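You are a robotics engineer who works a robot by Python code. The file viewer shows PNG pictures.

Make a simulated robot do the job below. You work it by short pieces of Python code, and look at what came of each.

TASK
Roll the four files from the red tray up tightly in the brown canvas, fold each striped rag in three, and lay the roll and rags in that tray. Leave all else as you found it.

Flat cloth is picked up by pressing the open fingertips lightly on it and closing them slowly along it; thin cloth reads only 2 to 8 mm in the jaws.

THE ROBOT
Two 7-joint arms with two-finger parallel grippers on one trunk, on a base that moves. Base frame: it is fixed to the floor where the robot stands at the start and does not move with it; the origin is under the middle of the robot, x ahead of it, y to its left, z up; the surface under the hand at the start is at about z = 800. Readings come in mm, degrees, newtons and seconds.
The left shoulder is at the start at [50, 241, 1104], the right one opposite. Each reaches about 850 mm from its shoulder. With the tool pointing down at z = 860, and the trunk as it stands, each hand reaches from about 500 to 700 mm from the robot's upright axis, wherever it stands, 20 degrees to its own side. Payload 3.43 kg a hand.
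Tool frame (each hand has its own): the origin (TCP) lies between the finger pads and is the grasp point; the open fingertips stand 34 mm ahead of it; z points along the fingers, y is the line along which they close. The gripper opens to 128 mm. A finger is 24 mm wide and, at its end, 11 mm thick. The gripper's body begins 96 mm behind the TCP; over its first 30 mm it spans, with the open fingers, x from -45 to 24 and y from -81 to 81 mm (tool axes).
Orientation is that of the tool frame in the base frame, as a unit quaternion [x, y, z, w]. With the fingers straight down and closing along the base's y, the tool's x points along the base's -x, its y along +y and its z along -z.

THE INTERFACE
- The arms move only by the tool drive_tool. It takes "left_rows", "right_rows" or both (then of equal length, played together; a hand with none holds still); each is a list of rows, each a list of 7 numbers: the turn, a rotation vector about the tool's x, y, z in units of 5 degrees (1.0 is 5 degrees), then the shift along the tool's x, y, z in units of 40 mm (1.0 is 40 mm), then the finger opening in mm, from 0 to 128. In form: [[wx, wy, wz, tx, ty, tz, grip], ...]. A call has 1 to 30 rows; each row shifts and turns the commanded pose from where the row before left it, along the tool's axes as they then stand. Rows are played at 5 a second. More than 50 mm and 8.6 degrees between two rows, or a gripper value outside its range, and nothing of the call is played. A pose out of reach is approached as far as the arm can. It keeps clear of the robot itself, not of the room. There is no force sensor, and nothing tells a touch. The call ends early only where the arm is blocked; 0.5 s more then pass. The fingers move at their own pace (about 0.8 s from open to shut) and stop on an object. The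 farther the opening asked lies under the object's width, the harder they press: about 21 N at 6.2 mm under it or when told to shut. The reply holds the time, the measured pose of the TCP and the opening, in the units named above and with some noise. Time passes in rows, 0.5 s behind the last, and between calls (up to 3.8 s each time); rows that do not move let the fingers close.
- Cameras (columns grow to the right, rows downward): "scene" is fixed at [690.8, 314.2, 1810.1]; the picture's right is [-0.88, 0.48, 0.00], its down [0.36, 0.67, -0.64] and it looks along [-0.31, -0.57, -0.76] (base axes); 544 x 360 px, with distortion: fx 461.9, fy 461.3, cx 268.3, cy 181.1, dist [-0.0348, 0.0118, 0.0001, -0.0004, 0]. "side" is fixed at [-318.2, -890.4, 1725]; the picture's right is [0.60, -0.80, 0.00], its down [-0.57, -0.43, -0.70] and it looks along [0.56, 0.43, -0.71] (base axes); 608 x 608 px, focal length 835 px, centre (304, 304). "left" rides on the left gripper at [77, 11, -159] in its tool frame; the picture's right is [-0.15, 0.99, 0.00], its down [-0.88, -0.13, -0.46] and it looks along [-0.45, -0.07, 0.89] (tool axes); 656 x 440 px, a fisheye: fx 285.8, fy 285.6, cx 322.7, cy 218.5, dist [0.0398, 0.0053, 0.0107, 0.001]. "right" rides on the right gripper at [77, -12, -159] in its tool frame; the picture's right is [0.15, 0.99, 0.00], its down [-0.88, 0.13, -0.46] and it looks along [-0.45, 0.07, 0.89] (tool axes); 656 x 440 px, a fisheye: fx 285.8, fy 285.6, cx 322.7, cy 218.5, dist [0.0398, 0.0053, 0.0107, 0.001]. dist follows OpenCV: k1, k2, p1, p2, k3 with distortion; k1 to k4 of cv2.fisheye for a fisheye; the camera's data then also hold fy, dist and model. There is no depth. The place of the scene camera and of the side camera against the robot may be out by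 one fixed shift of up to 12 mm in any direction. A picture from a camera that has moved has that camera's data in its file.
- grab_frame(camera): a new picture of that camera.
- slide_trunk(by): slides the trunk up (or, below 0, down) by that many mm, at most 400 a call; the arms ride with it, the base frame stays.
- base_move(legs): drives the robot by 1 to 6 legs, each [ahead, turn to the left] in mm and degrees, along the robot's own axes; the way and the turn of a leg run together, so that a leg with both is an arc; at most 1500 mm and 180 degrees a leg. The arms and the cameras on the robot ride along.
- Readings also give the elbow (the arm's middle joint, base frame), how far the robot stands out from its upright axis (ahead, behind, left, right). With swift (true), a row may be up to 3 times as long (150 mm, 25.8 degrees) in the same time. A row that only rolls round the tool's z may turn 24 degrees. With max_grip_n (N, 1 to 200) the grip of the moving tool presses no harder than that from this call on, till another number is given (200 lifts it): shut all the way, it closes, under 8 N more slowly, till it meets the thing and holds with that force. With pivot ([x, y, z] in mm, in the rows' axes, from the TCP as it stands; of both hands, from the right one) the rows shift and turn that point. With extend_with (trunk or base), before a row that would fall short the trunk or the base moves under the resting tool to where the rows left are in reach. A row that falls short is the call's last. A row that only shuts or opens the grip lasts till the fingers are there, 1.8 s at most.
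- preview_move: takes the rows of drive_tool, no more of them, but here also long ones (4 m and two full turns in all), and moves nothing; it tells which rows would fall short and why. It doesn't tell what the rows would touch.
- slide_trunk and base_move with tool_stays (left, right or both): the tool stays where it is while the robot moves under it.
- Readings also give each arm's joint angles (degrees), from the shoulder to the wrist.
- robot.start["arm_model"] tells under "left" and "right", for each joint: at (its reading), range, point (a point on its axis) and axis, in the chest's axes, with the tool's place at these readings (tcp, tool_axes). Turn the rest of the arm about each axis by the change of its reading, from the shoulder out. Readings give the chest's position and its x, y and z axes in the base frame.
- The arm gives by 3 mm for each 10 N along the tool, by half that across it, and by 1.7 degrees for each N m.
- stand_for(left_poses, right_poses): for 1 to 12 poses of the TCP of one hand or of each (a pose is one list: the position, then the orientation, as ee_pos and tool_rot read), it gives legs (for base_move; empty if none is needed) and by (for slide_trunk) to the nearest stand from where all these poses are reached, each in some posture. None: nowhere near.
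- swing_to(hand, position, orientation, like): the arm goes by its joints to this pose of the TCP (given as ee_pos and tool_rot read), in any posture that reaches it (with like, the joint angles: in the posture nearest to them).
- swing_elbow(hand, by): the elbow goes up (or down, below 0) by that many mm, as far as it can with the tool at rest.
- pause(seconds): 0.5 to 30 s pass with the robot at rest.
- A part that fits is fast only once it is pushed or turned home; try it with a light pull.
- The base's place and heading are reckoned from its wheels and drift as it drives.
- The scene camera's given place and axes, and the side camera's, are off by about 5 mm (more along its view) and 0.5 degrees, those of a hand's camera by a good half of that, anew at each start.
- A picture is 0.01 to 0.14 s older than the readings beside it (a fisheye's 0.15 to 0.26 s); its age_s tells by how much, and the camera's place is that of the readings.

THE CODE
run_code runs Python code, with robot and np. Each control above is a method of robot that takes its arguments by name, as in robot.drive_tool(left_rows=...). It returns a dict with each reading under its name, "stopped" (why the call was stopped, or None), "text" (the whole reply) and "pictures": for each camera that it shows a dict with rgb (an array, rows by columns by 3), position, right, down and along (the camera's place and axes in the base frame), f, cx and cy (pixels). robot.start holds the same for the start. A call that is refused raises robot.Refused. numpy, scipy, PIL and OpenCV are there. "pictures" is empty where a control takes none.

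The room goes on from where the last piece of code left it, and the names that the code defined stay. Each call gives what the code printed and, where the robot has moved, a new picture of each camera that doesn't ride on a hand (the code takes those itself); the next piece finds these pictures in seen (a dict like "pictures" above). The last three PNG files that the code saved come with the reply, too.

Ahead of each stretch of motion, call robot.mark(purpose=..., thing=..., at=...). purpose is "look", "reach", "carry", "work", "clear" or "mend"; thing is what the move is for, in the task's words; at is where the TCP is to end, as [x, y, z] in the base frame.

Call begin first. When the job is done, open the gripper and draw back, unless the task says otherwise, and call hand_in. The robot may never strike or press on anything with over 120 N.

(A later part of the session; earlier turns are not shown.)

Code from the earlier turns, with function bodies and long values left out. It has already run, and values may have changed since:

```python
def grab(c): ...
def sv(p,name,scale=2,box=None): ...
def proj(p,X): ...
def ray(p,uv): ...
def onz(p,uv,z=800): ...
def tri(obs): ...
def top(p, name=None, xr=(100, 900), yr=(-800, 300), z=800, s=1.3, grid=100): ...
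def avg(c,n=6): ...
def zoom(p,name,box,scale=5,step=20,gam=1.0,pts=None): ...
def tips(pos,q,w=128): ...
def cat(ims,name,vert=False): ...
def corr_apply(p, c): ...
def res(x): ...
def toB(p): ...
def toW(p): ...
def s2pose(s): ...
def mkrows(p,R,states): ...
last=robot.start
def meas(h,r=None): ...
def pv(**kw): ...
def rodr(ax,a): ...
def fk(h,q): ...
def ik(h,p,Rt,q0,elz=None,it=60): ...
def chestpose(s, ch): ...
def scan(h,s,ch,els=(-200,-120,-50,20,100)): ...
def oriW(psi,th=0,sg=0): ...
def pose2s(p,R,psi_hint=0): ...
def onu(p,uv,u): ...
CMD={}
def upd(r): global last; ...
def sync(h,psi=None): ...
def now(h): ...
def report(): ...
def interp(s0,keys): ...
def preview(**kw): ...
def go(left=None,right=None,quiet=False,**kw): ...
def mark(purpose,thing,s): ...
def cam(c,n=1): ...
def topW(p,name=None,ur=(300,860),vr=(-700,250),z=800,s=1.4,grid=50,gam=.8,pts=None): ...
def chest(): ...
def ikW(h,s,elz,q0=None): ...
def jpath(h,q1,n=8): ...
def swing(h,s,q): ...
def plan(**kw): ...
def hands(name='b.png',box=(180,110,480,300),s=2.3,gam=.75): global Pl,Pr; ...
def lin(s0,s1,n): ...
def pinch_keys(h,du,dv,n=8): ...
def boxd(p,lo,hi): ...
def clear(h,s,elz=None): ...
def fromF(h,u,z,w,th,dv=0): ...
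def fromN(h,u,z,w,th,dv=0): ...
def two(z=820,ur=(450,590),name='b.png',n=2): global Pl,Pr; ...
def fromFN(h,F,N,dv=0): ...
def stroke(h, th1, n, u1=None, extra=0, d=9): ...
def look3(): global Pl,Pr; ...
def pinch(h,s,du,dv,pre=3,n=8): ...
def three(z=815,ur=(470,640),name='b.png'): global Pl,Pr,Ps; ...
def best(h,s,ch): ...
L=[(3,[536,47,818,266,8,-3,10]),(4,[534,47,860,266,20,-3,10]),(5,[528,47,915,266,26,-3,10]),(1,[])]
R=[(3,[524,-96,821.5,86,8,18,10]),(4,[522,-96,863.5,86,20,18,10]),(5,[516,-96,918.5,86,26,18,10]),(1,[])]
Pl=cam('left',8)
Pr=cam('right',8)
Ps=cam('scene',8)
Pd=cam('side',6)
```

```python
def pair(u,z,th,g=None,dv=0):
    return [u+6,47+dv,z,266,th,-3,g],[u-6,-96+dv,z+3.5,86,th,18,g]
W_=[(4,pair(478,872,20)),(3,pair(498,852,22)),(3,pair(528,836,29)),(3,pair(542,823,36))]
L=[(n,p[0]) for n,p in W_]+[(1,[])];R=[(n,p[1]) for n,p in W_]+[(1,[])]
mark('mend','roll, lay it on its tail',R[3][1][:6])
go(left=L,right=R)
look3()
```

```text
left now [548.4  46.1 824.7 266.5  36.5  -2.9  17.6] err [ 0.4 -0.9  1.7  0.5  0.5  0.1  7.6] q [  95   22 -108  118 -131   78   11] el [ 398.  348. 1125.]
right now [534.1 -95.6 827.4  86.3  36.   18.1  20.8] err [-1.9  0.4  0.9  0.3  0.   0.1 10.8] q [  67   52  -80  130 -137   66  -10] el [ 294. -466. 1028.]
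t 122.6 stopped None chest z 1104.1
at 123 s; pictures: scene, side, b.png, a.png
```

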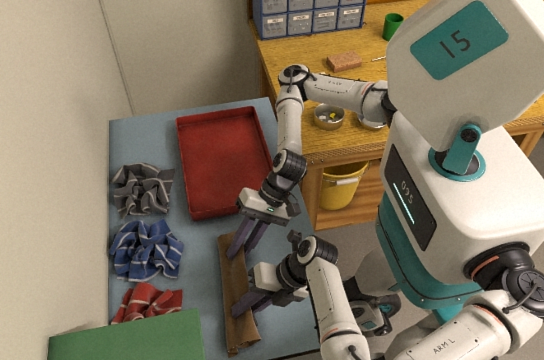

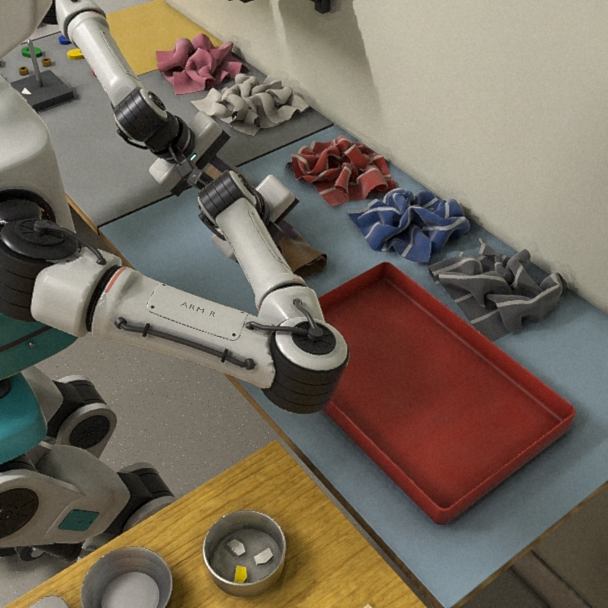

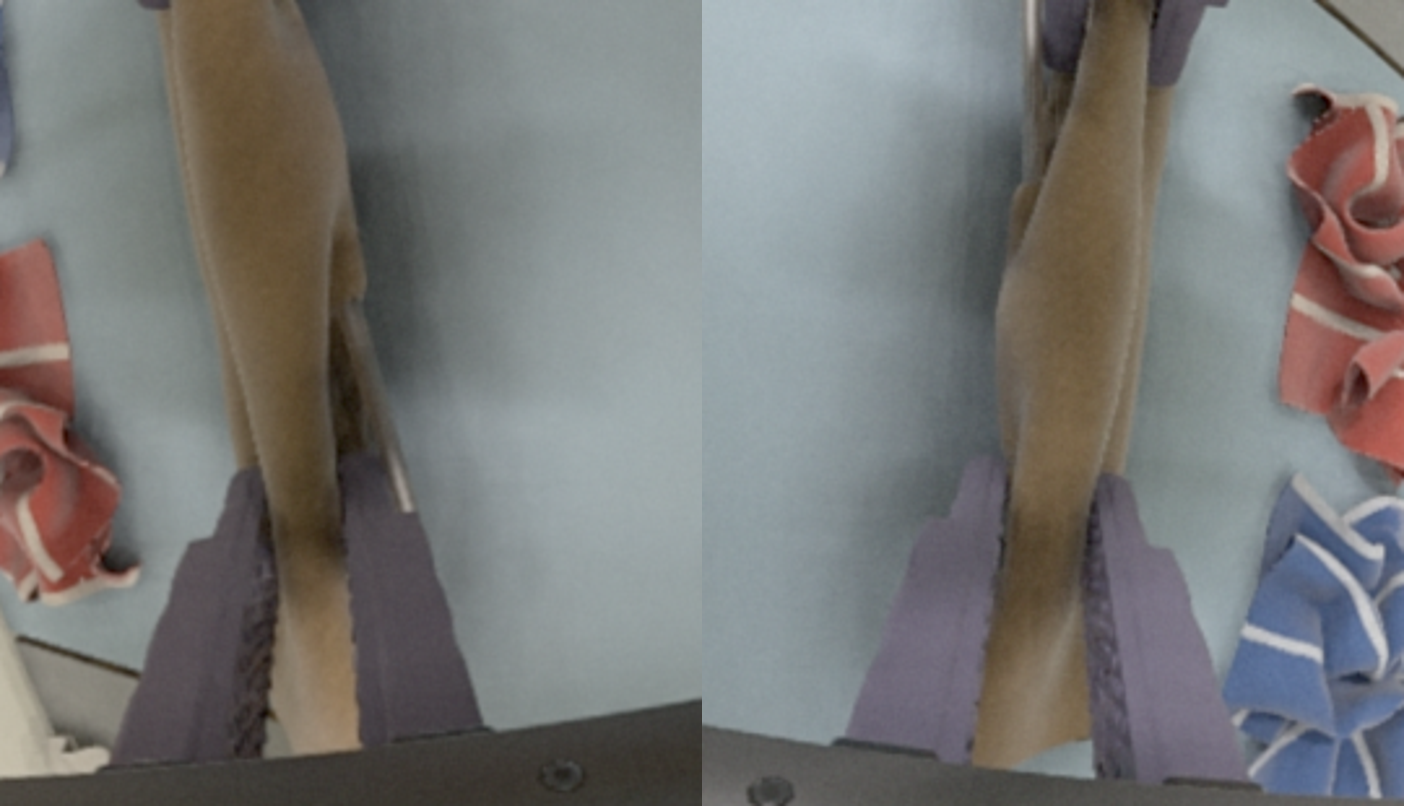

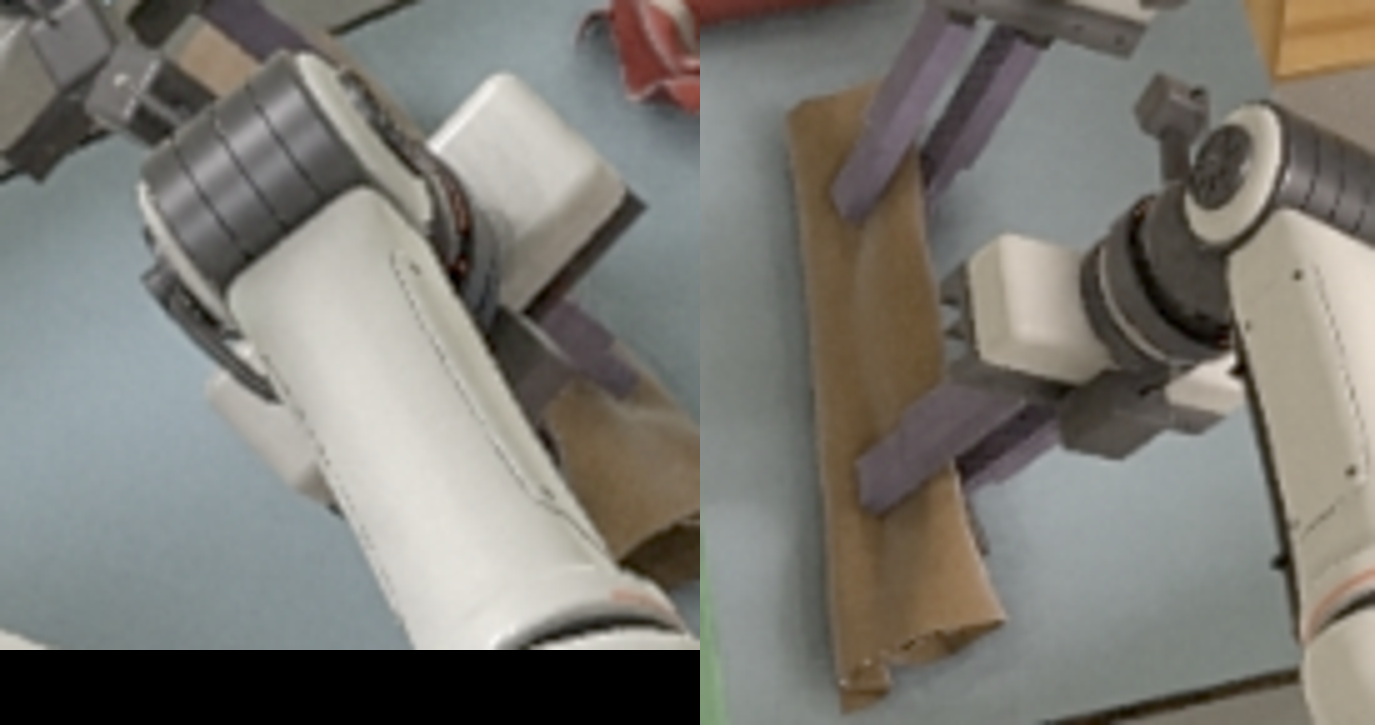

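```python
Pl=cam('left',6);Pr=cam('right',6);Ps=cam('scene',10);Pd=cam('side',8)
cat([zoom(Ps,None,(215,305,275,360),12,10,.55),zoom(Pd,None,(275,235,335,290),12,10,.55)],'a.png')
cat([topW(p,None,ur=(490,600),vr=(-200,160),z=810,s=3.6,grid=20,gam=.55) for p in(Pl,Pr,Ps)],'b.png',True)
```

```text
at 123 s; pictures: a.png, b.png
```

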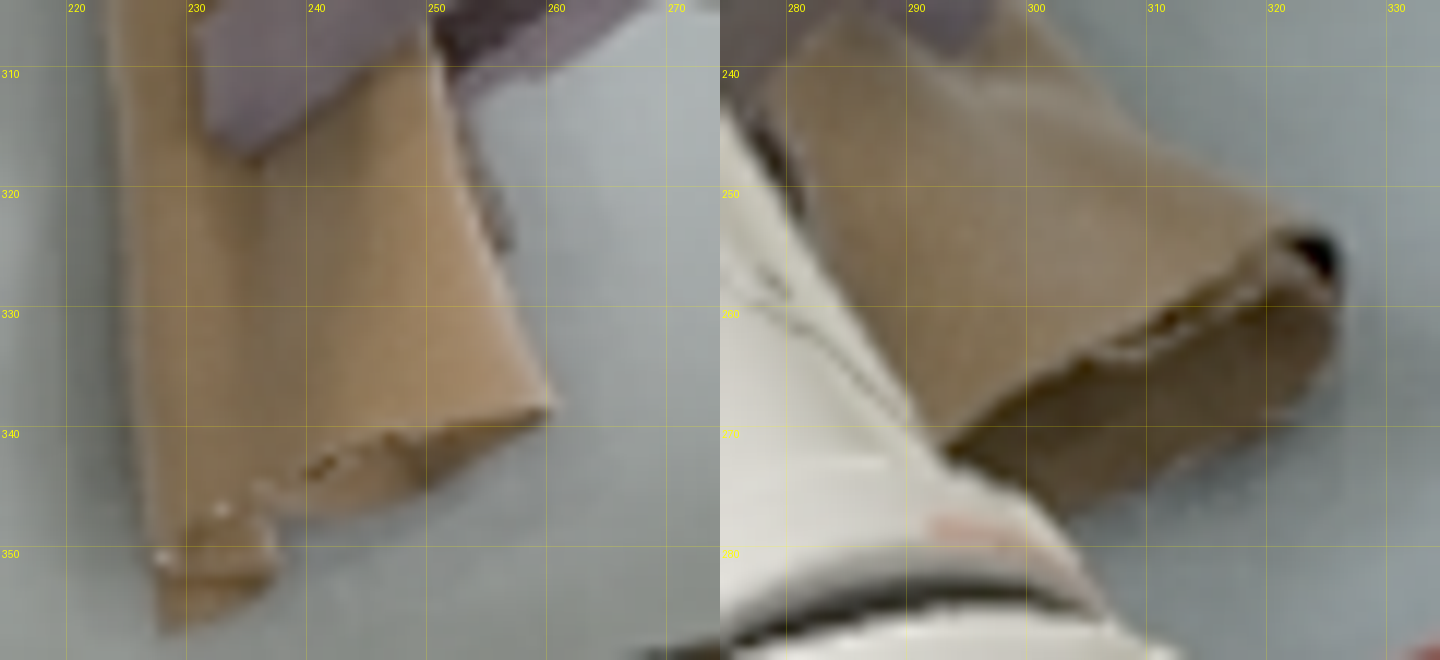

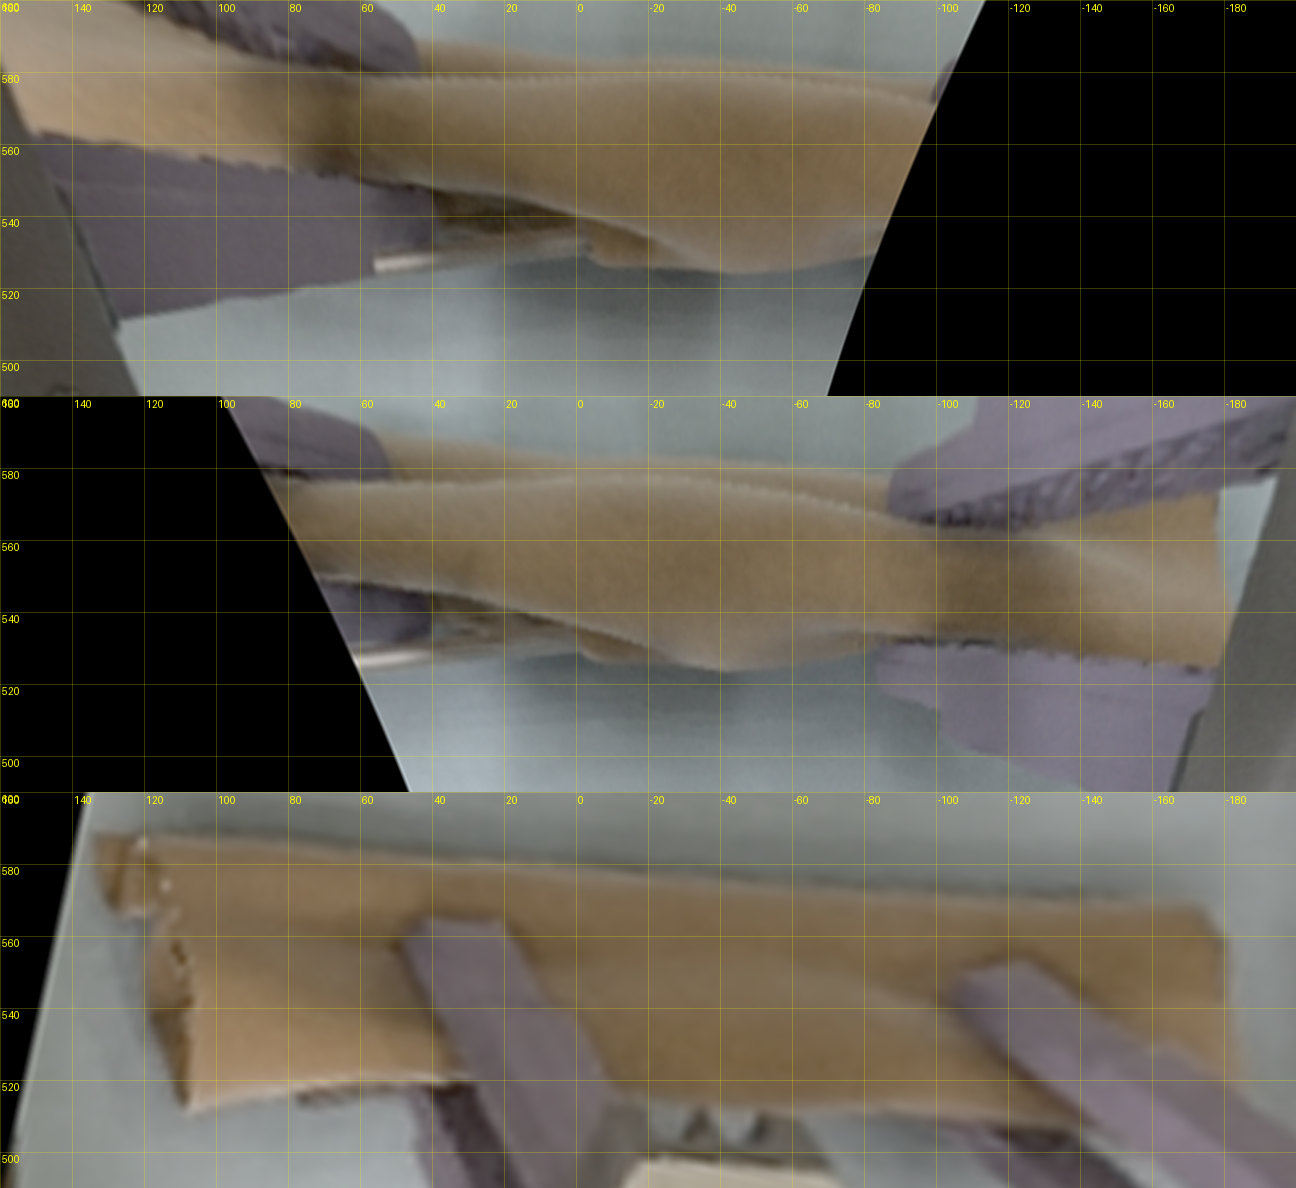

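```python
def stN(h,du,dz,w,th):
    s=CMD[h]; w0=last[h+'_gripper_width']; t0=np.radians(s[4]); t=np.radians(th)
    N=np.array([s[0]-w0/2*np.cos(t0)+du,s[2]-w0/2*np.sin(t0)+dz])
    return [N[0]+w/2*np.cos(t),s[1],N[1]+w/2*np.sin(t),s[3],th,s[5],w]
K={h:[(2,stN(h,-2,2,32,35)),(4,stN(h,-22,3,62,27)),(4,stN(h,-40,45,72,14)),(2,stN(h,-42,60,76,8)),(1,[])] for h in('left','right')}
go(**K)
three(ur=(470,610))
cat([zoom(cam('side',5),None,(190,160,340,300),5,0,.6),zoom(Ps,None,(195,215,295,360),5,0,.6)],'a.png')
```

```text
left now [536.4  46.2 882.9 265.9   7.8  -2.9  75.6] err [-0.1 -0.8 -0.3 -0.1 -0.2  0.1 -0.4] q [101  21 -95  95 -87  83 -20] el [ 396.  342. 1156.]
right now [521.5 -95.6 884.5  86.    8.2  18.1  76. ] err [-1.7  0.4 -1.2  0.   0.2  0.1  0. ] q [ 82  44 -73 109 -91  82 -23] el [ 339. -434. 1076.]
t 125.4 stopped None chest z 1103.4
at 125 s; pictures: scene, side, b.png, a.png
```

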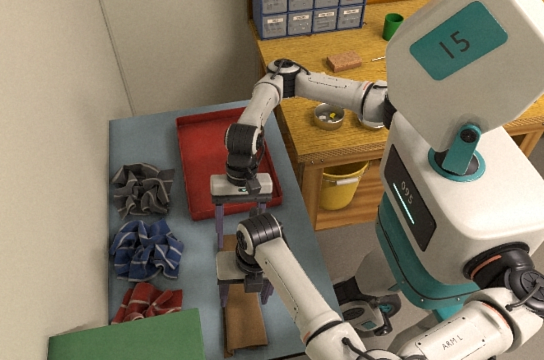

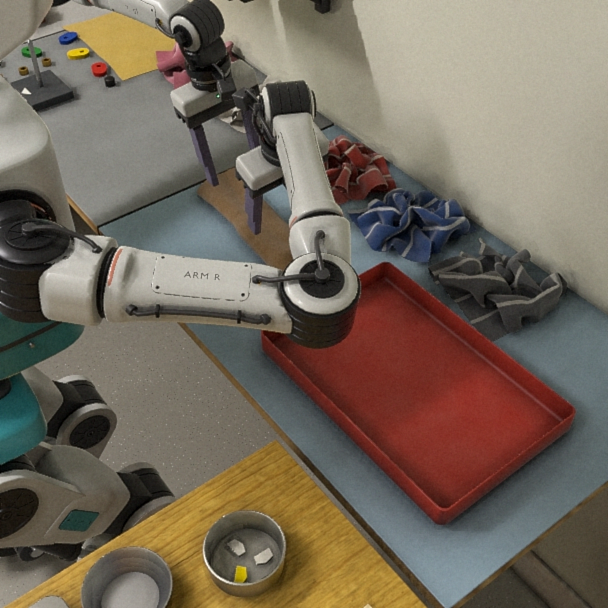

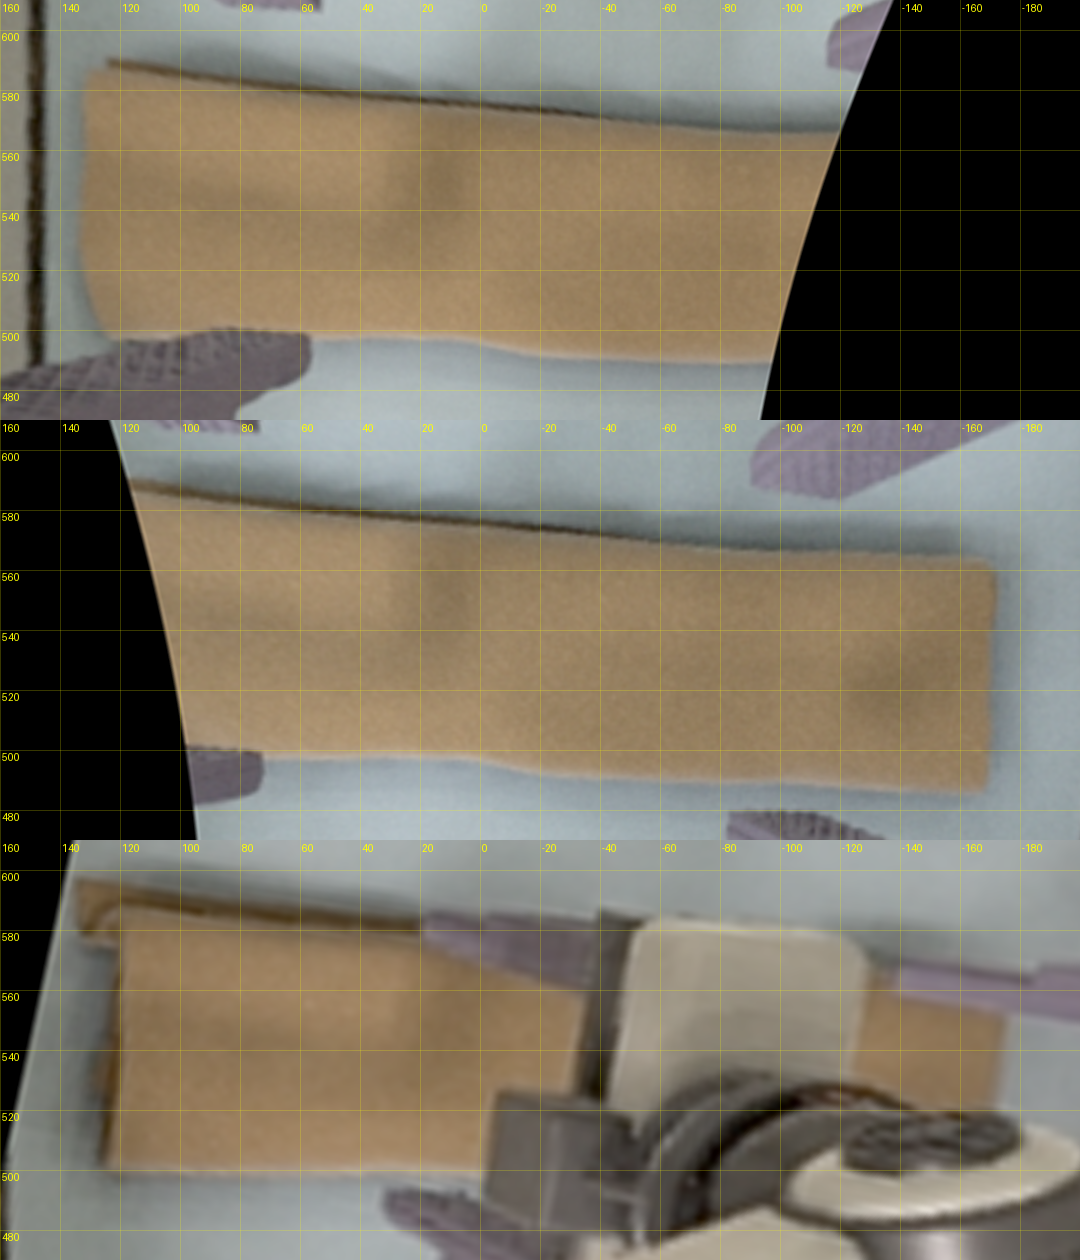

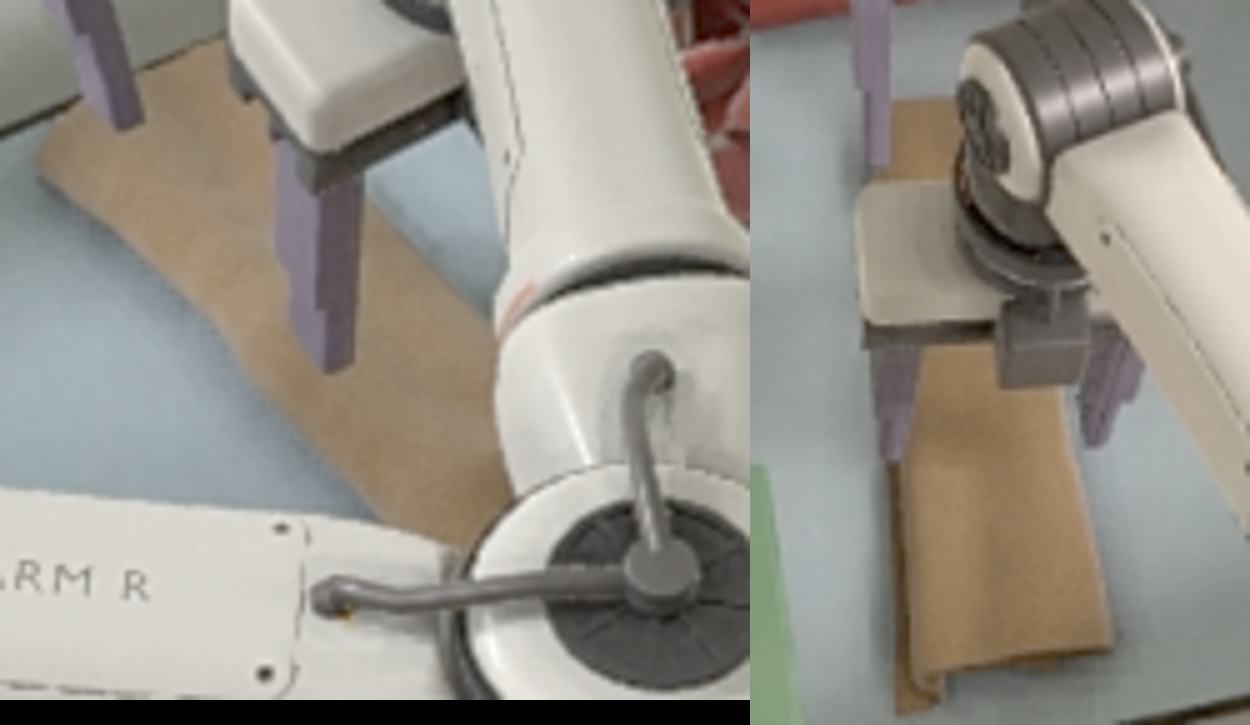

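```python
HV={'left':(47,266,-3),'right':(-96,86,18)}
L=[(3,fromF('left',587,845,96,0)),(3,fromF('left',586,809,94,0)),(9,fromF('left',584,809,46,0)),(2,[])]
R=[(3,fromF('right',573,848,92,0)),(3,fromF('right',572,812,90,0)),(9,fromF('right',571,812,46,0)),(2,[])]
print(clear('left',L[2][1]))
mark('mend','roll, round it up',R[2][1])
go(left=L,right=R,max_grip_n=8)
three(ur=(480,620),z=810)
cat([zoom(cam('side',5),None,(190,160,340,300),5,0,.6),zoom(Ps,None,(195,215,295,360),5,0,.6)],'a.png')
```

```text
{'shelf': 53, 'wall': 197, 'lowz': 936, 'err': 0.0, 'margin': (35, 3), 'q': [101, 14, -111, 80, -74, 71, -33]}
left now [561.3  46.7 810.  265.8  -0.   -2.9  46.8] err [ 0.3 -0.3  1.  -0.2 -0.   0.1  0.8] q [ 92  16 -97  79 -86  81 -32] el [ 408.  317. 1111.]
right now [547.1 -96.1 811.7  86.2   0.1  18.1  45.2] err [-0.9 -0.1 -0.3  0.2  0.1  0.1 -0.8] q [ 76  38 -76  94 -90  80 -33] el [ 354. -409. 1045.]
t 130.3 stopped None chest z 1103.4
at 130 s; pictures: scene, side, b.png, a.png
```

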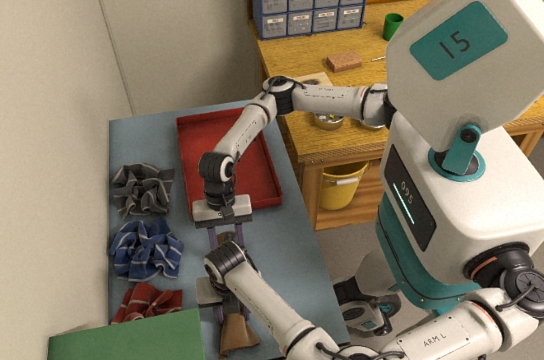

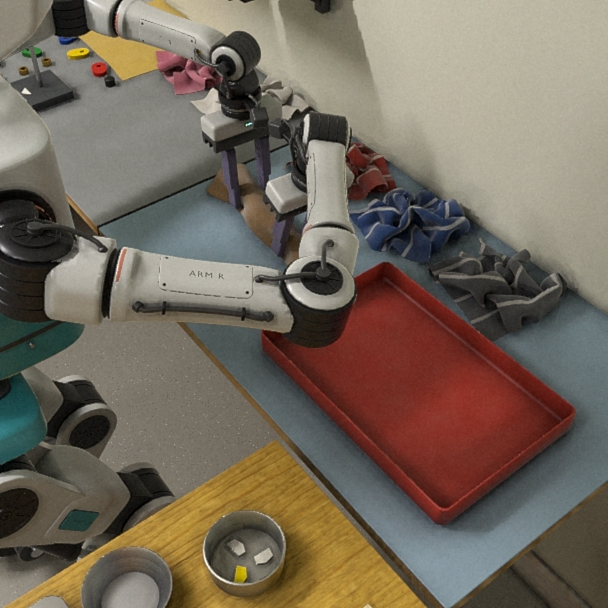

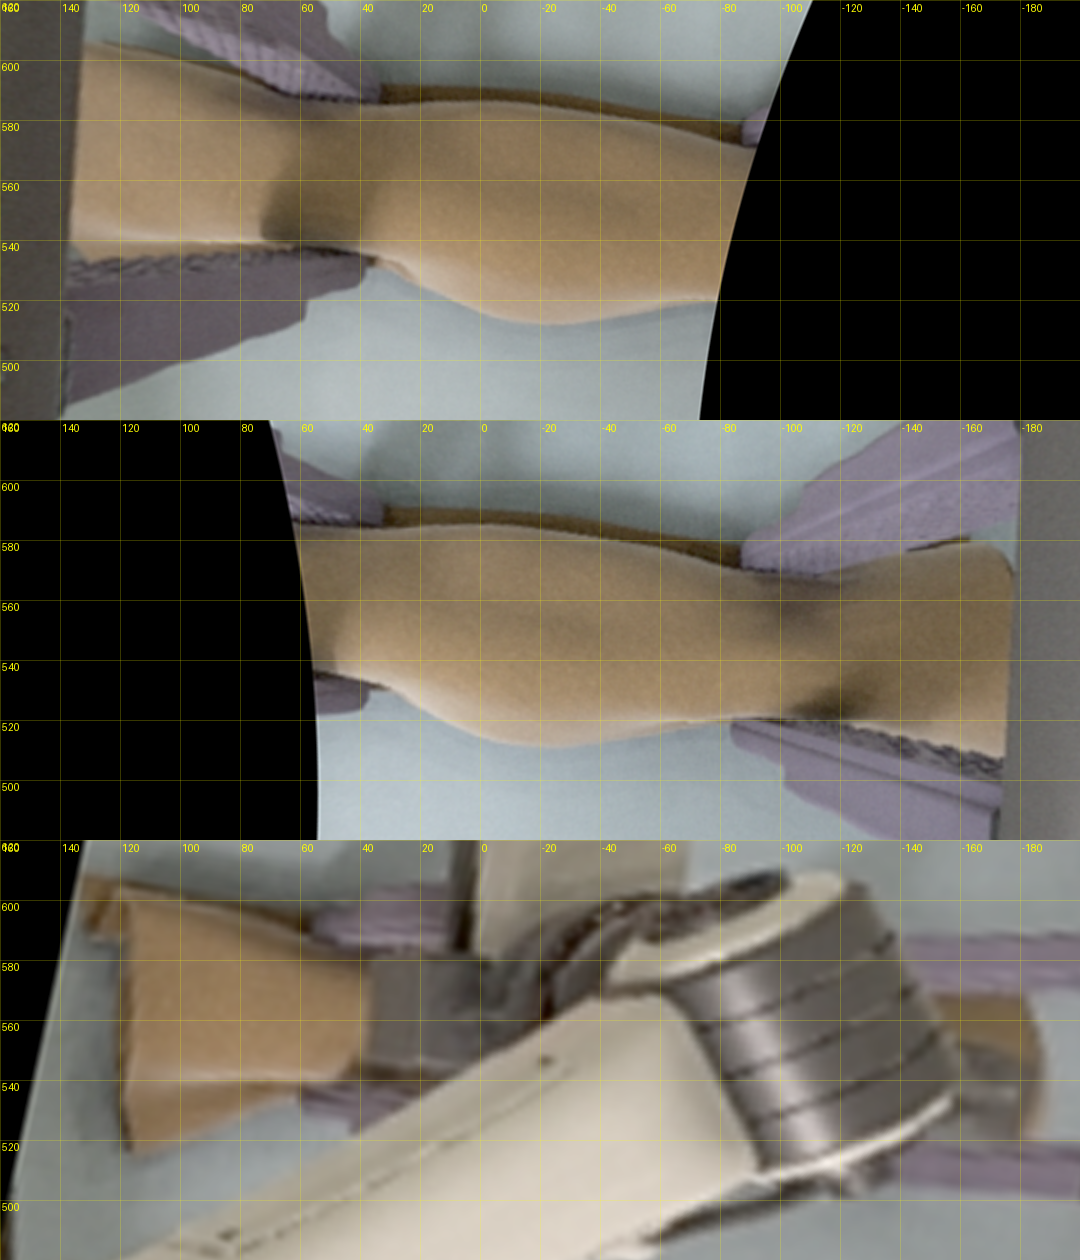

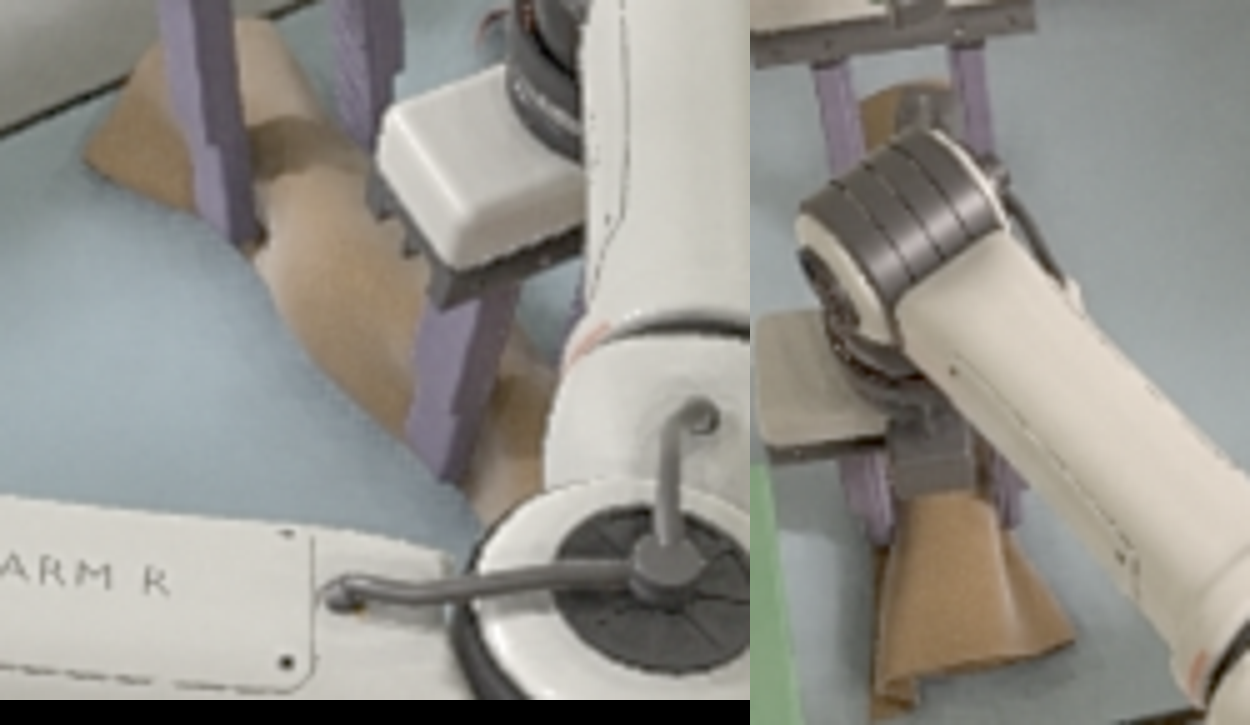

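```python
report()
Ps=cam('scene',4); Pd=cam('side',4); Pl=cam('left',3); Pr=cam('right',3)
from PIL import Image
Image.fromarray(np.clip(Ps['rgb'],0,255).astype(np.uint8)).resize((1088,720),Image.LANCZOS).save('a.png')
Image.fromarray(np.clip(Pd['rgb'],0,255).astype(np.uint8)).resize((1000,1000),Image.LANCZOS).save('b.png')
im=np.concatenate([np.clip(Pl['rgb'],0,255),np.clip(Pr['rgb'],0,255)],1).astype(np.uint8)
Image.fromarray(im).resize((1968,660),Image.LANCZOS).save('c.png')
```

```text
left now [561.3  46.7 810.  265.8  -0.   -2.9  46.8] err [ 0.3 -0.3  1.  -0.2 -0.   0.1  0.8] q [ 92  16 -97  79 -86  81 -32] el [ 408.  317. 1111.]
right now [547.1 -96.1 811.7  86.2   0.1  18.1  45.2] err [-0.9 -0.1 -0.3  0.2  0.1  0.1 -0.8] q [ 76  38 -76  94 -90  80 -33] el [ 354. -409. 1045.]
t 130.3 stopped None chest z 1103.4
at 130 s; pictures: a.png, b.png, c.png
```

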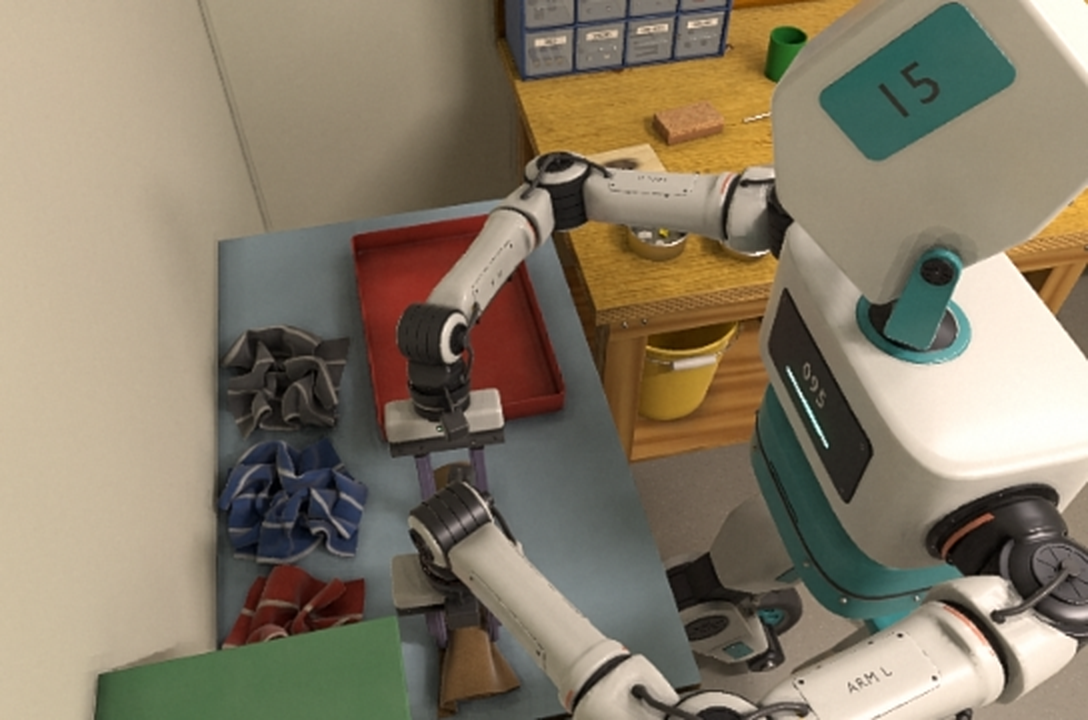

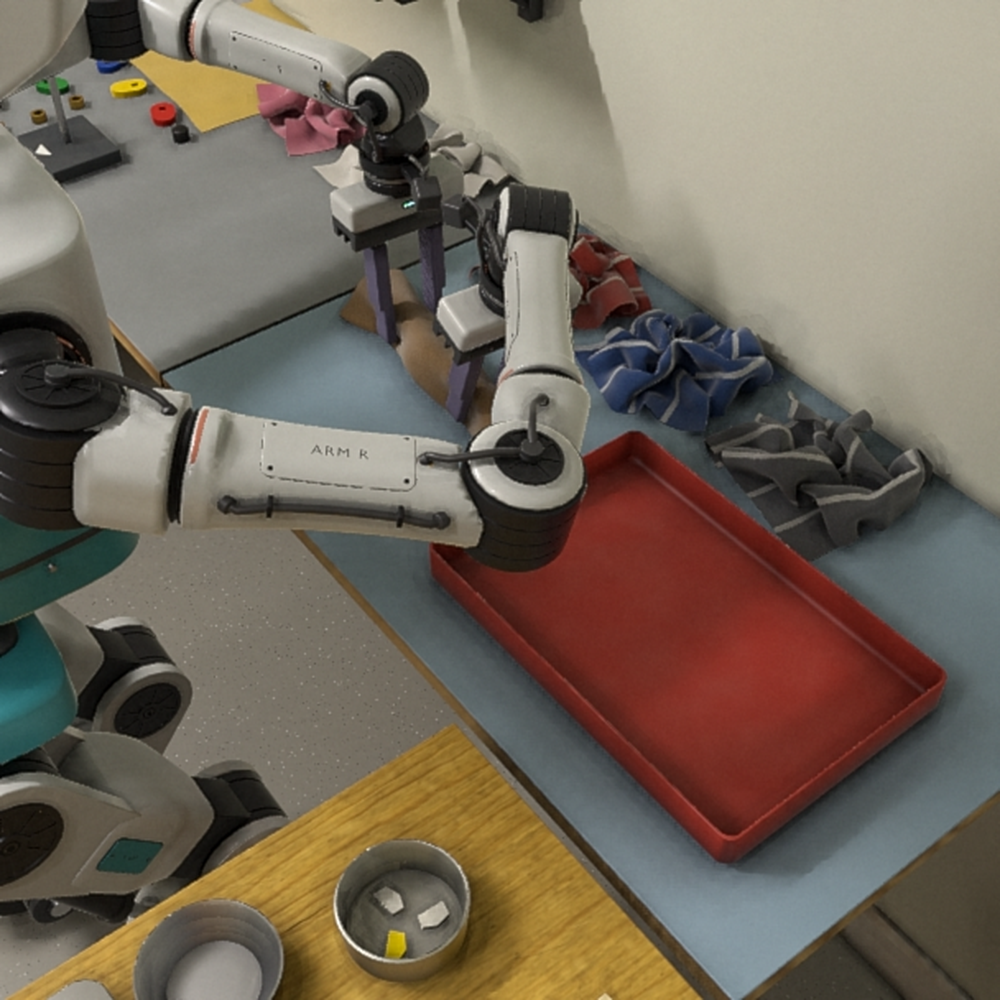

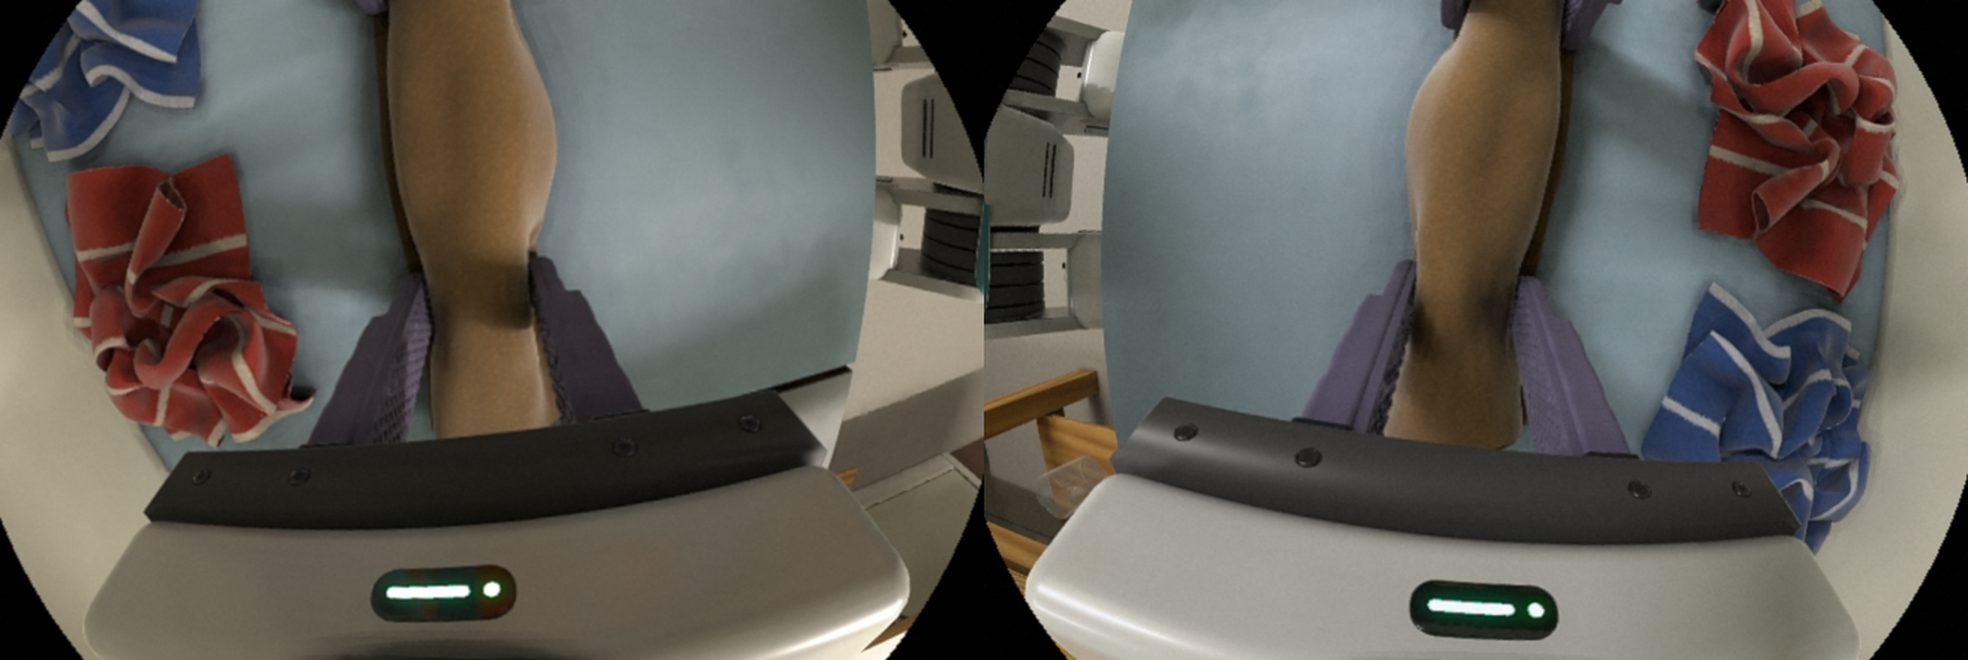

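```python
Ps=cam('scene',12); Pd=cam('side',12)
a=zoom(Ps,None,(205,300,275,360),scale=13,step=0,gam=.6)
b=zoom(Pd,None,(195,150,315,275),scale=7,step=0,gam=.6)
cat([a,b],'a.png',False)
three(z=803,ur=(480,640))
```

```text
at 130 s; pictures: a.png, b.png
```

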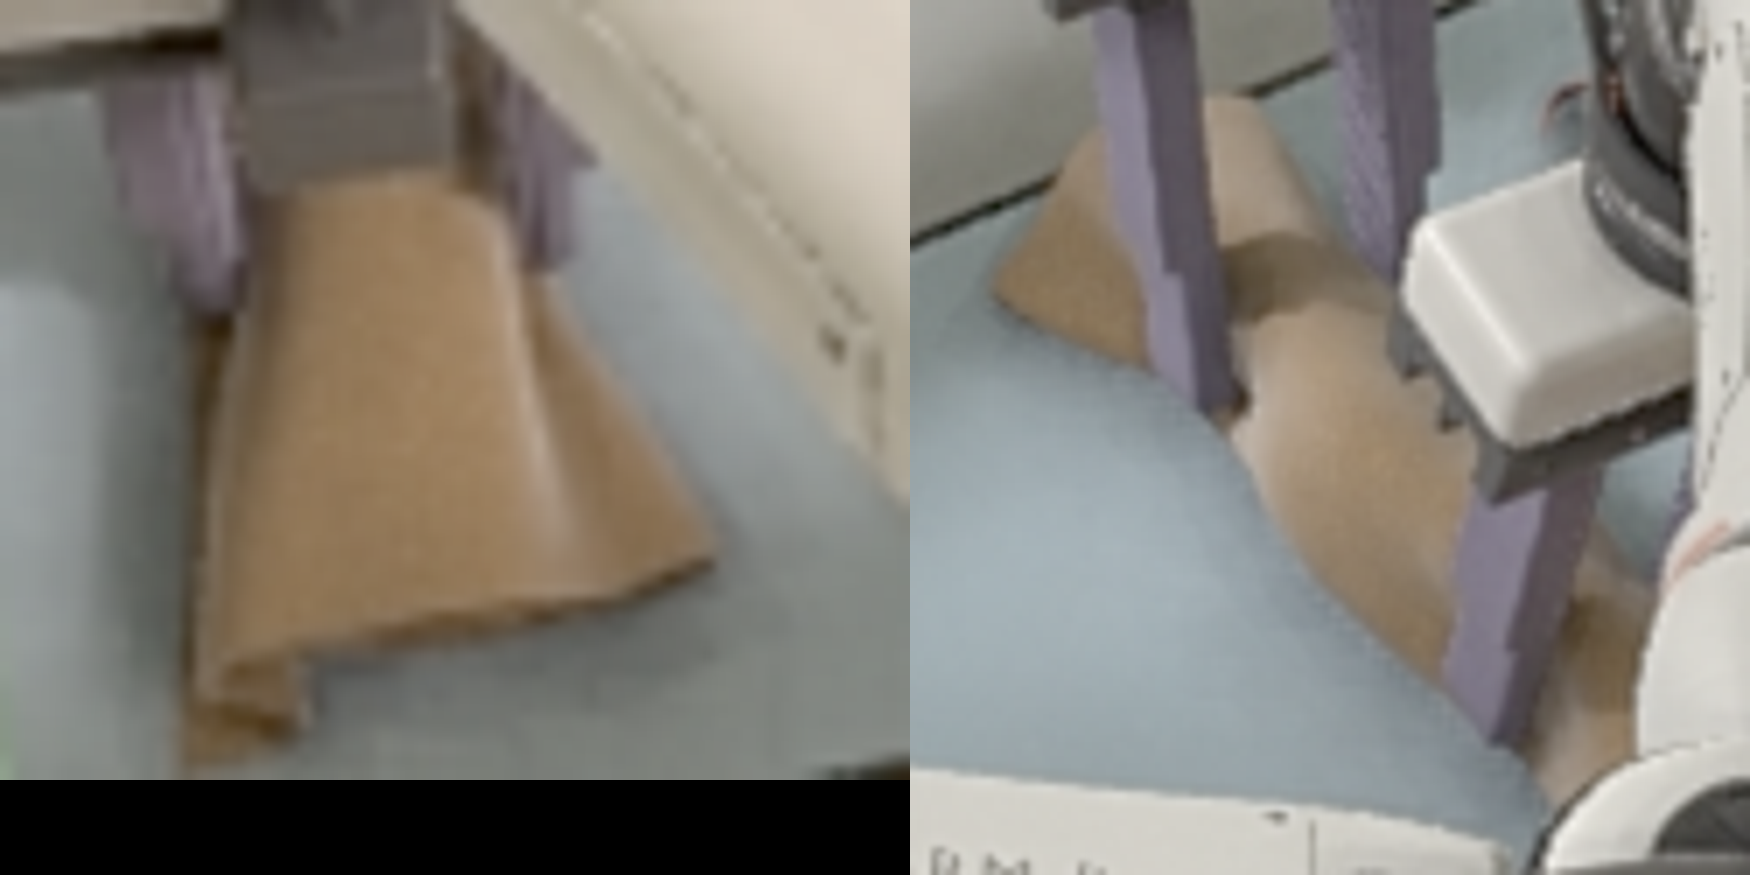

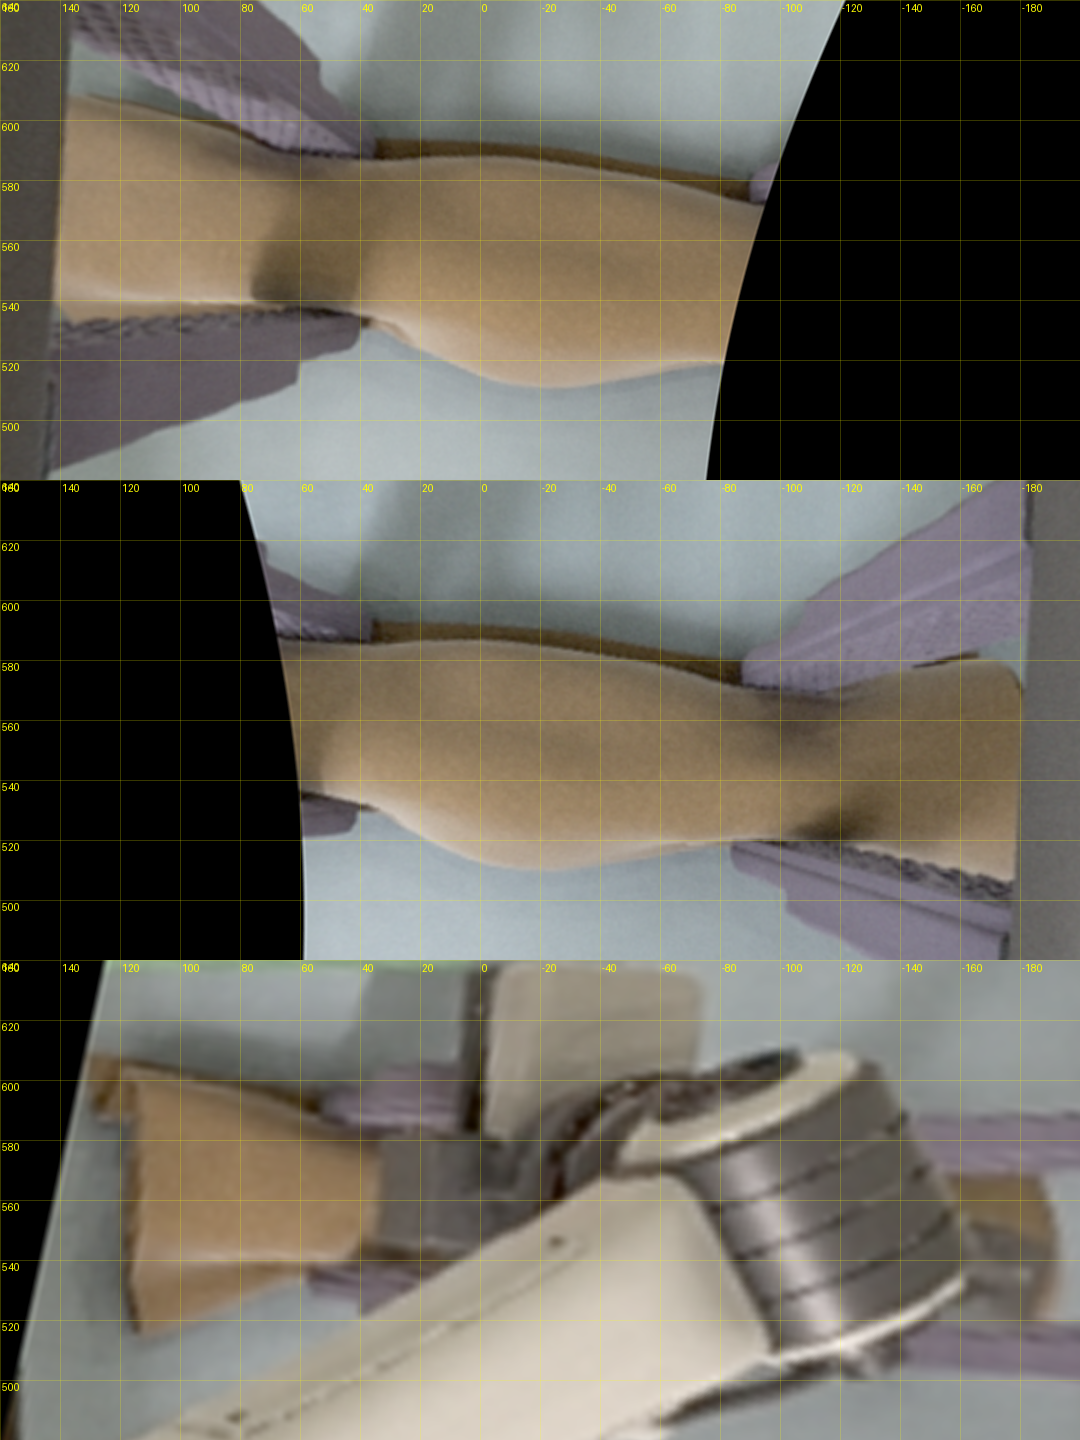

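```python
def cz(s,low):
    # centre z for which the lowest fingertip edge is at 'low'
    R=oriW(*s[3:6]); w=s[6]
    c=np.array([[x,y,0] for x in(-12,12) for y in(-w/2-11,w/2+11)])
    return low-R.apply(c)[:,2].min()
L0=[554.5,47.5,807,266,0,-3,62]; R0=[540,-95.5,810,86,0,18,62]
L1=list(L0);L1[2]=cz(L1,799.6); R1=list(R0);R1[2]=cz(R1,799.6)
L2=list(L1);L2[0]+=27;L2[1]-=2;L2[6]=116; R2=list(R1);R2[0]+=27;R2[1]-=2;R2[6]=116
print(L1,R1,clear('left',L2),clear('right',R2))
mark('mend','brown canvas tail',L2)
r=go(left=[(3,L0),(3,L1),(1,[])]+lin(L1,L2,8)+[(1,[])],right=[(3,R0),(3,R1),(1,[])]+lin(R1,R2,8)+[(1,[])],max_grip_n=200)
three(z=803,ur=(480,680))
```

```text
[554.5, 47.5, np.float64(800.3798340356236), 266, 0, -3, 62] [540, -95.5, np.float64(804.2045202399869), 86, 0, 18, 62] {'shelf': 43, 'wall': 177, 'lowz': 928, 'err': 0.0, 'margin': (35, 6), 'q': [92, 14, -100, 73, -84, 79, -36]} {'shelf': 237, 'wall': 193, 'lowz': 912, 'err': 0.0, 'margin': (35, 6), 'q': [76, 36, -78, 88, -90, 80, -36]}
left now [580.2  45.1 801.8 265.8  -0.5  -2.8 116. ] err [-1.3 -0.4  1.5 -0.2 -0.5  0.2  0. ] q [ 90  14 -97  72 -85  81 -36] el [ 410.  303. 1104.]
right now [565.6 -97.  806.   86.2   0.4  18.  115.8] err [-1.4  0.5  1.8  0.2  0.4  0.  -0.2] q [ 76  36 -77  88 -90  80 -36] el [ 359. -400. 1043.]
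t 133.9 stopped None chest z 1103.4
at 135 s; pictures: scene, side, b.png
```

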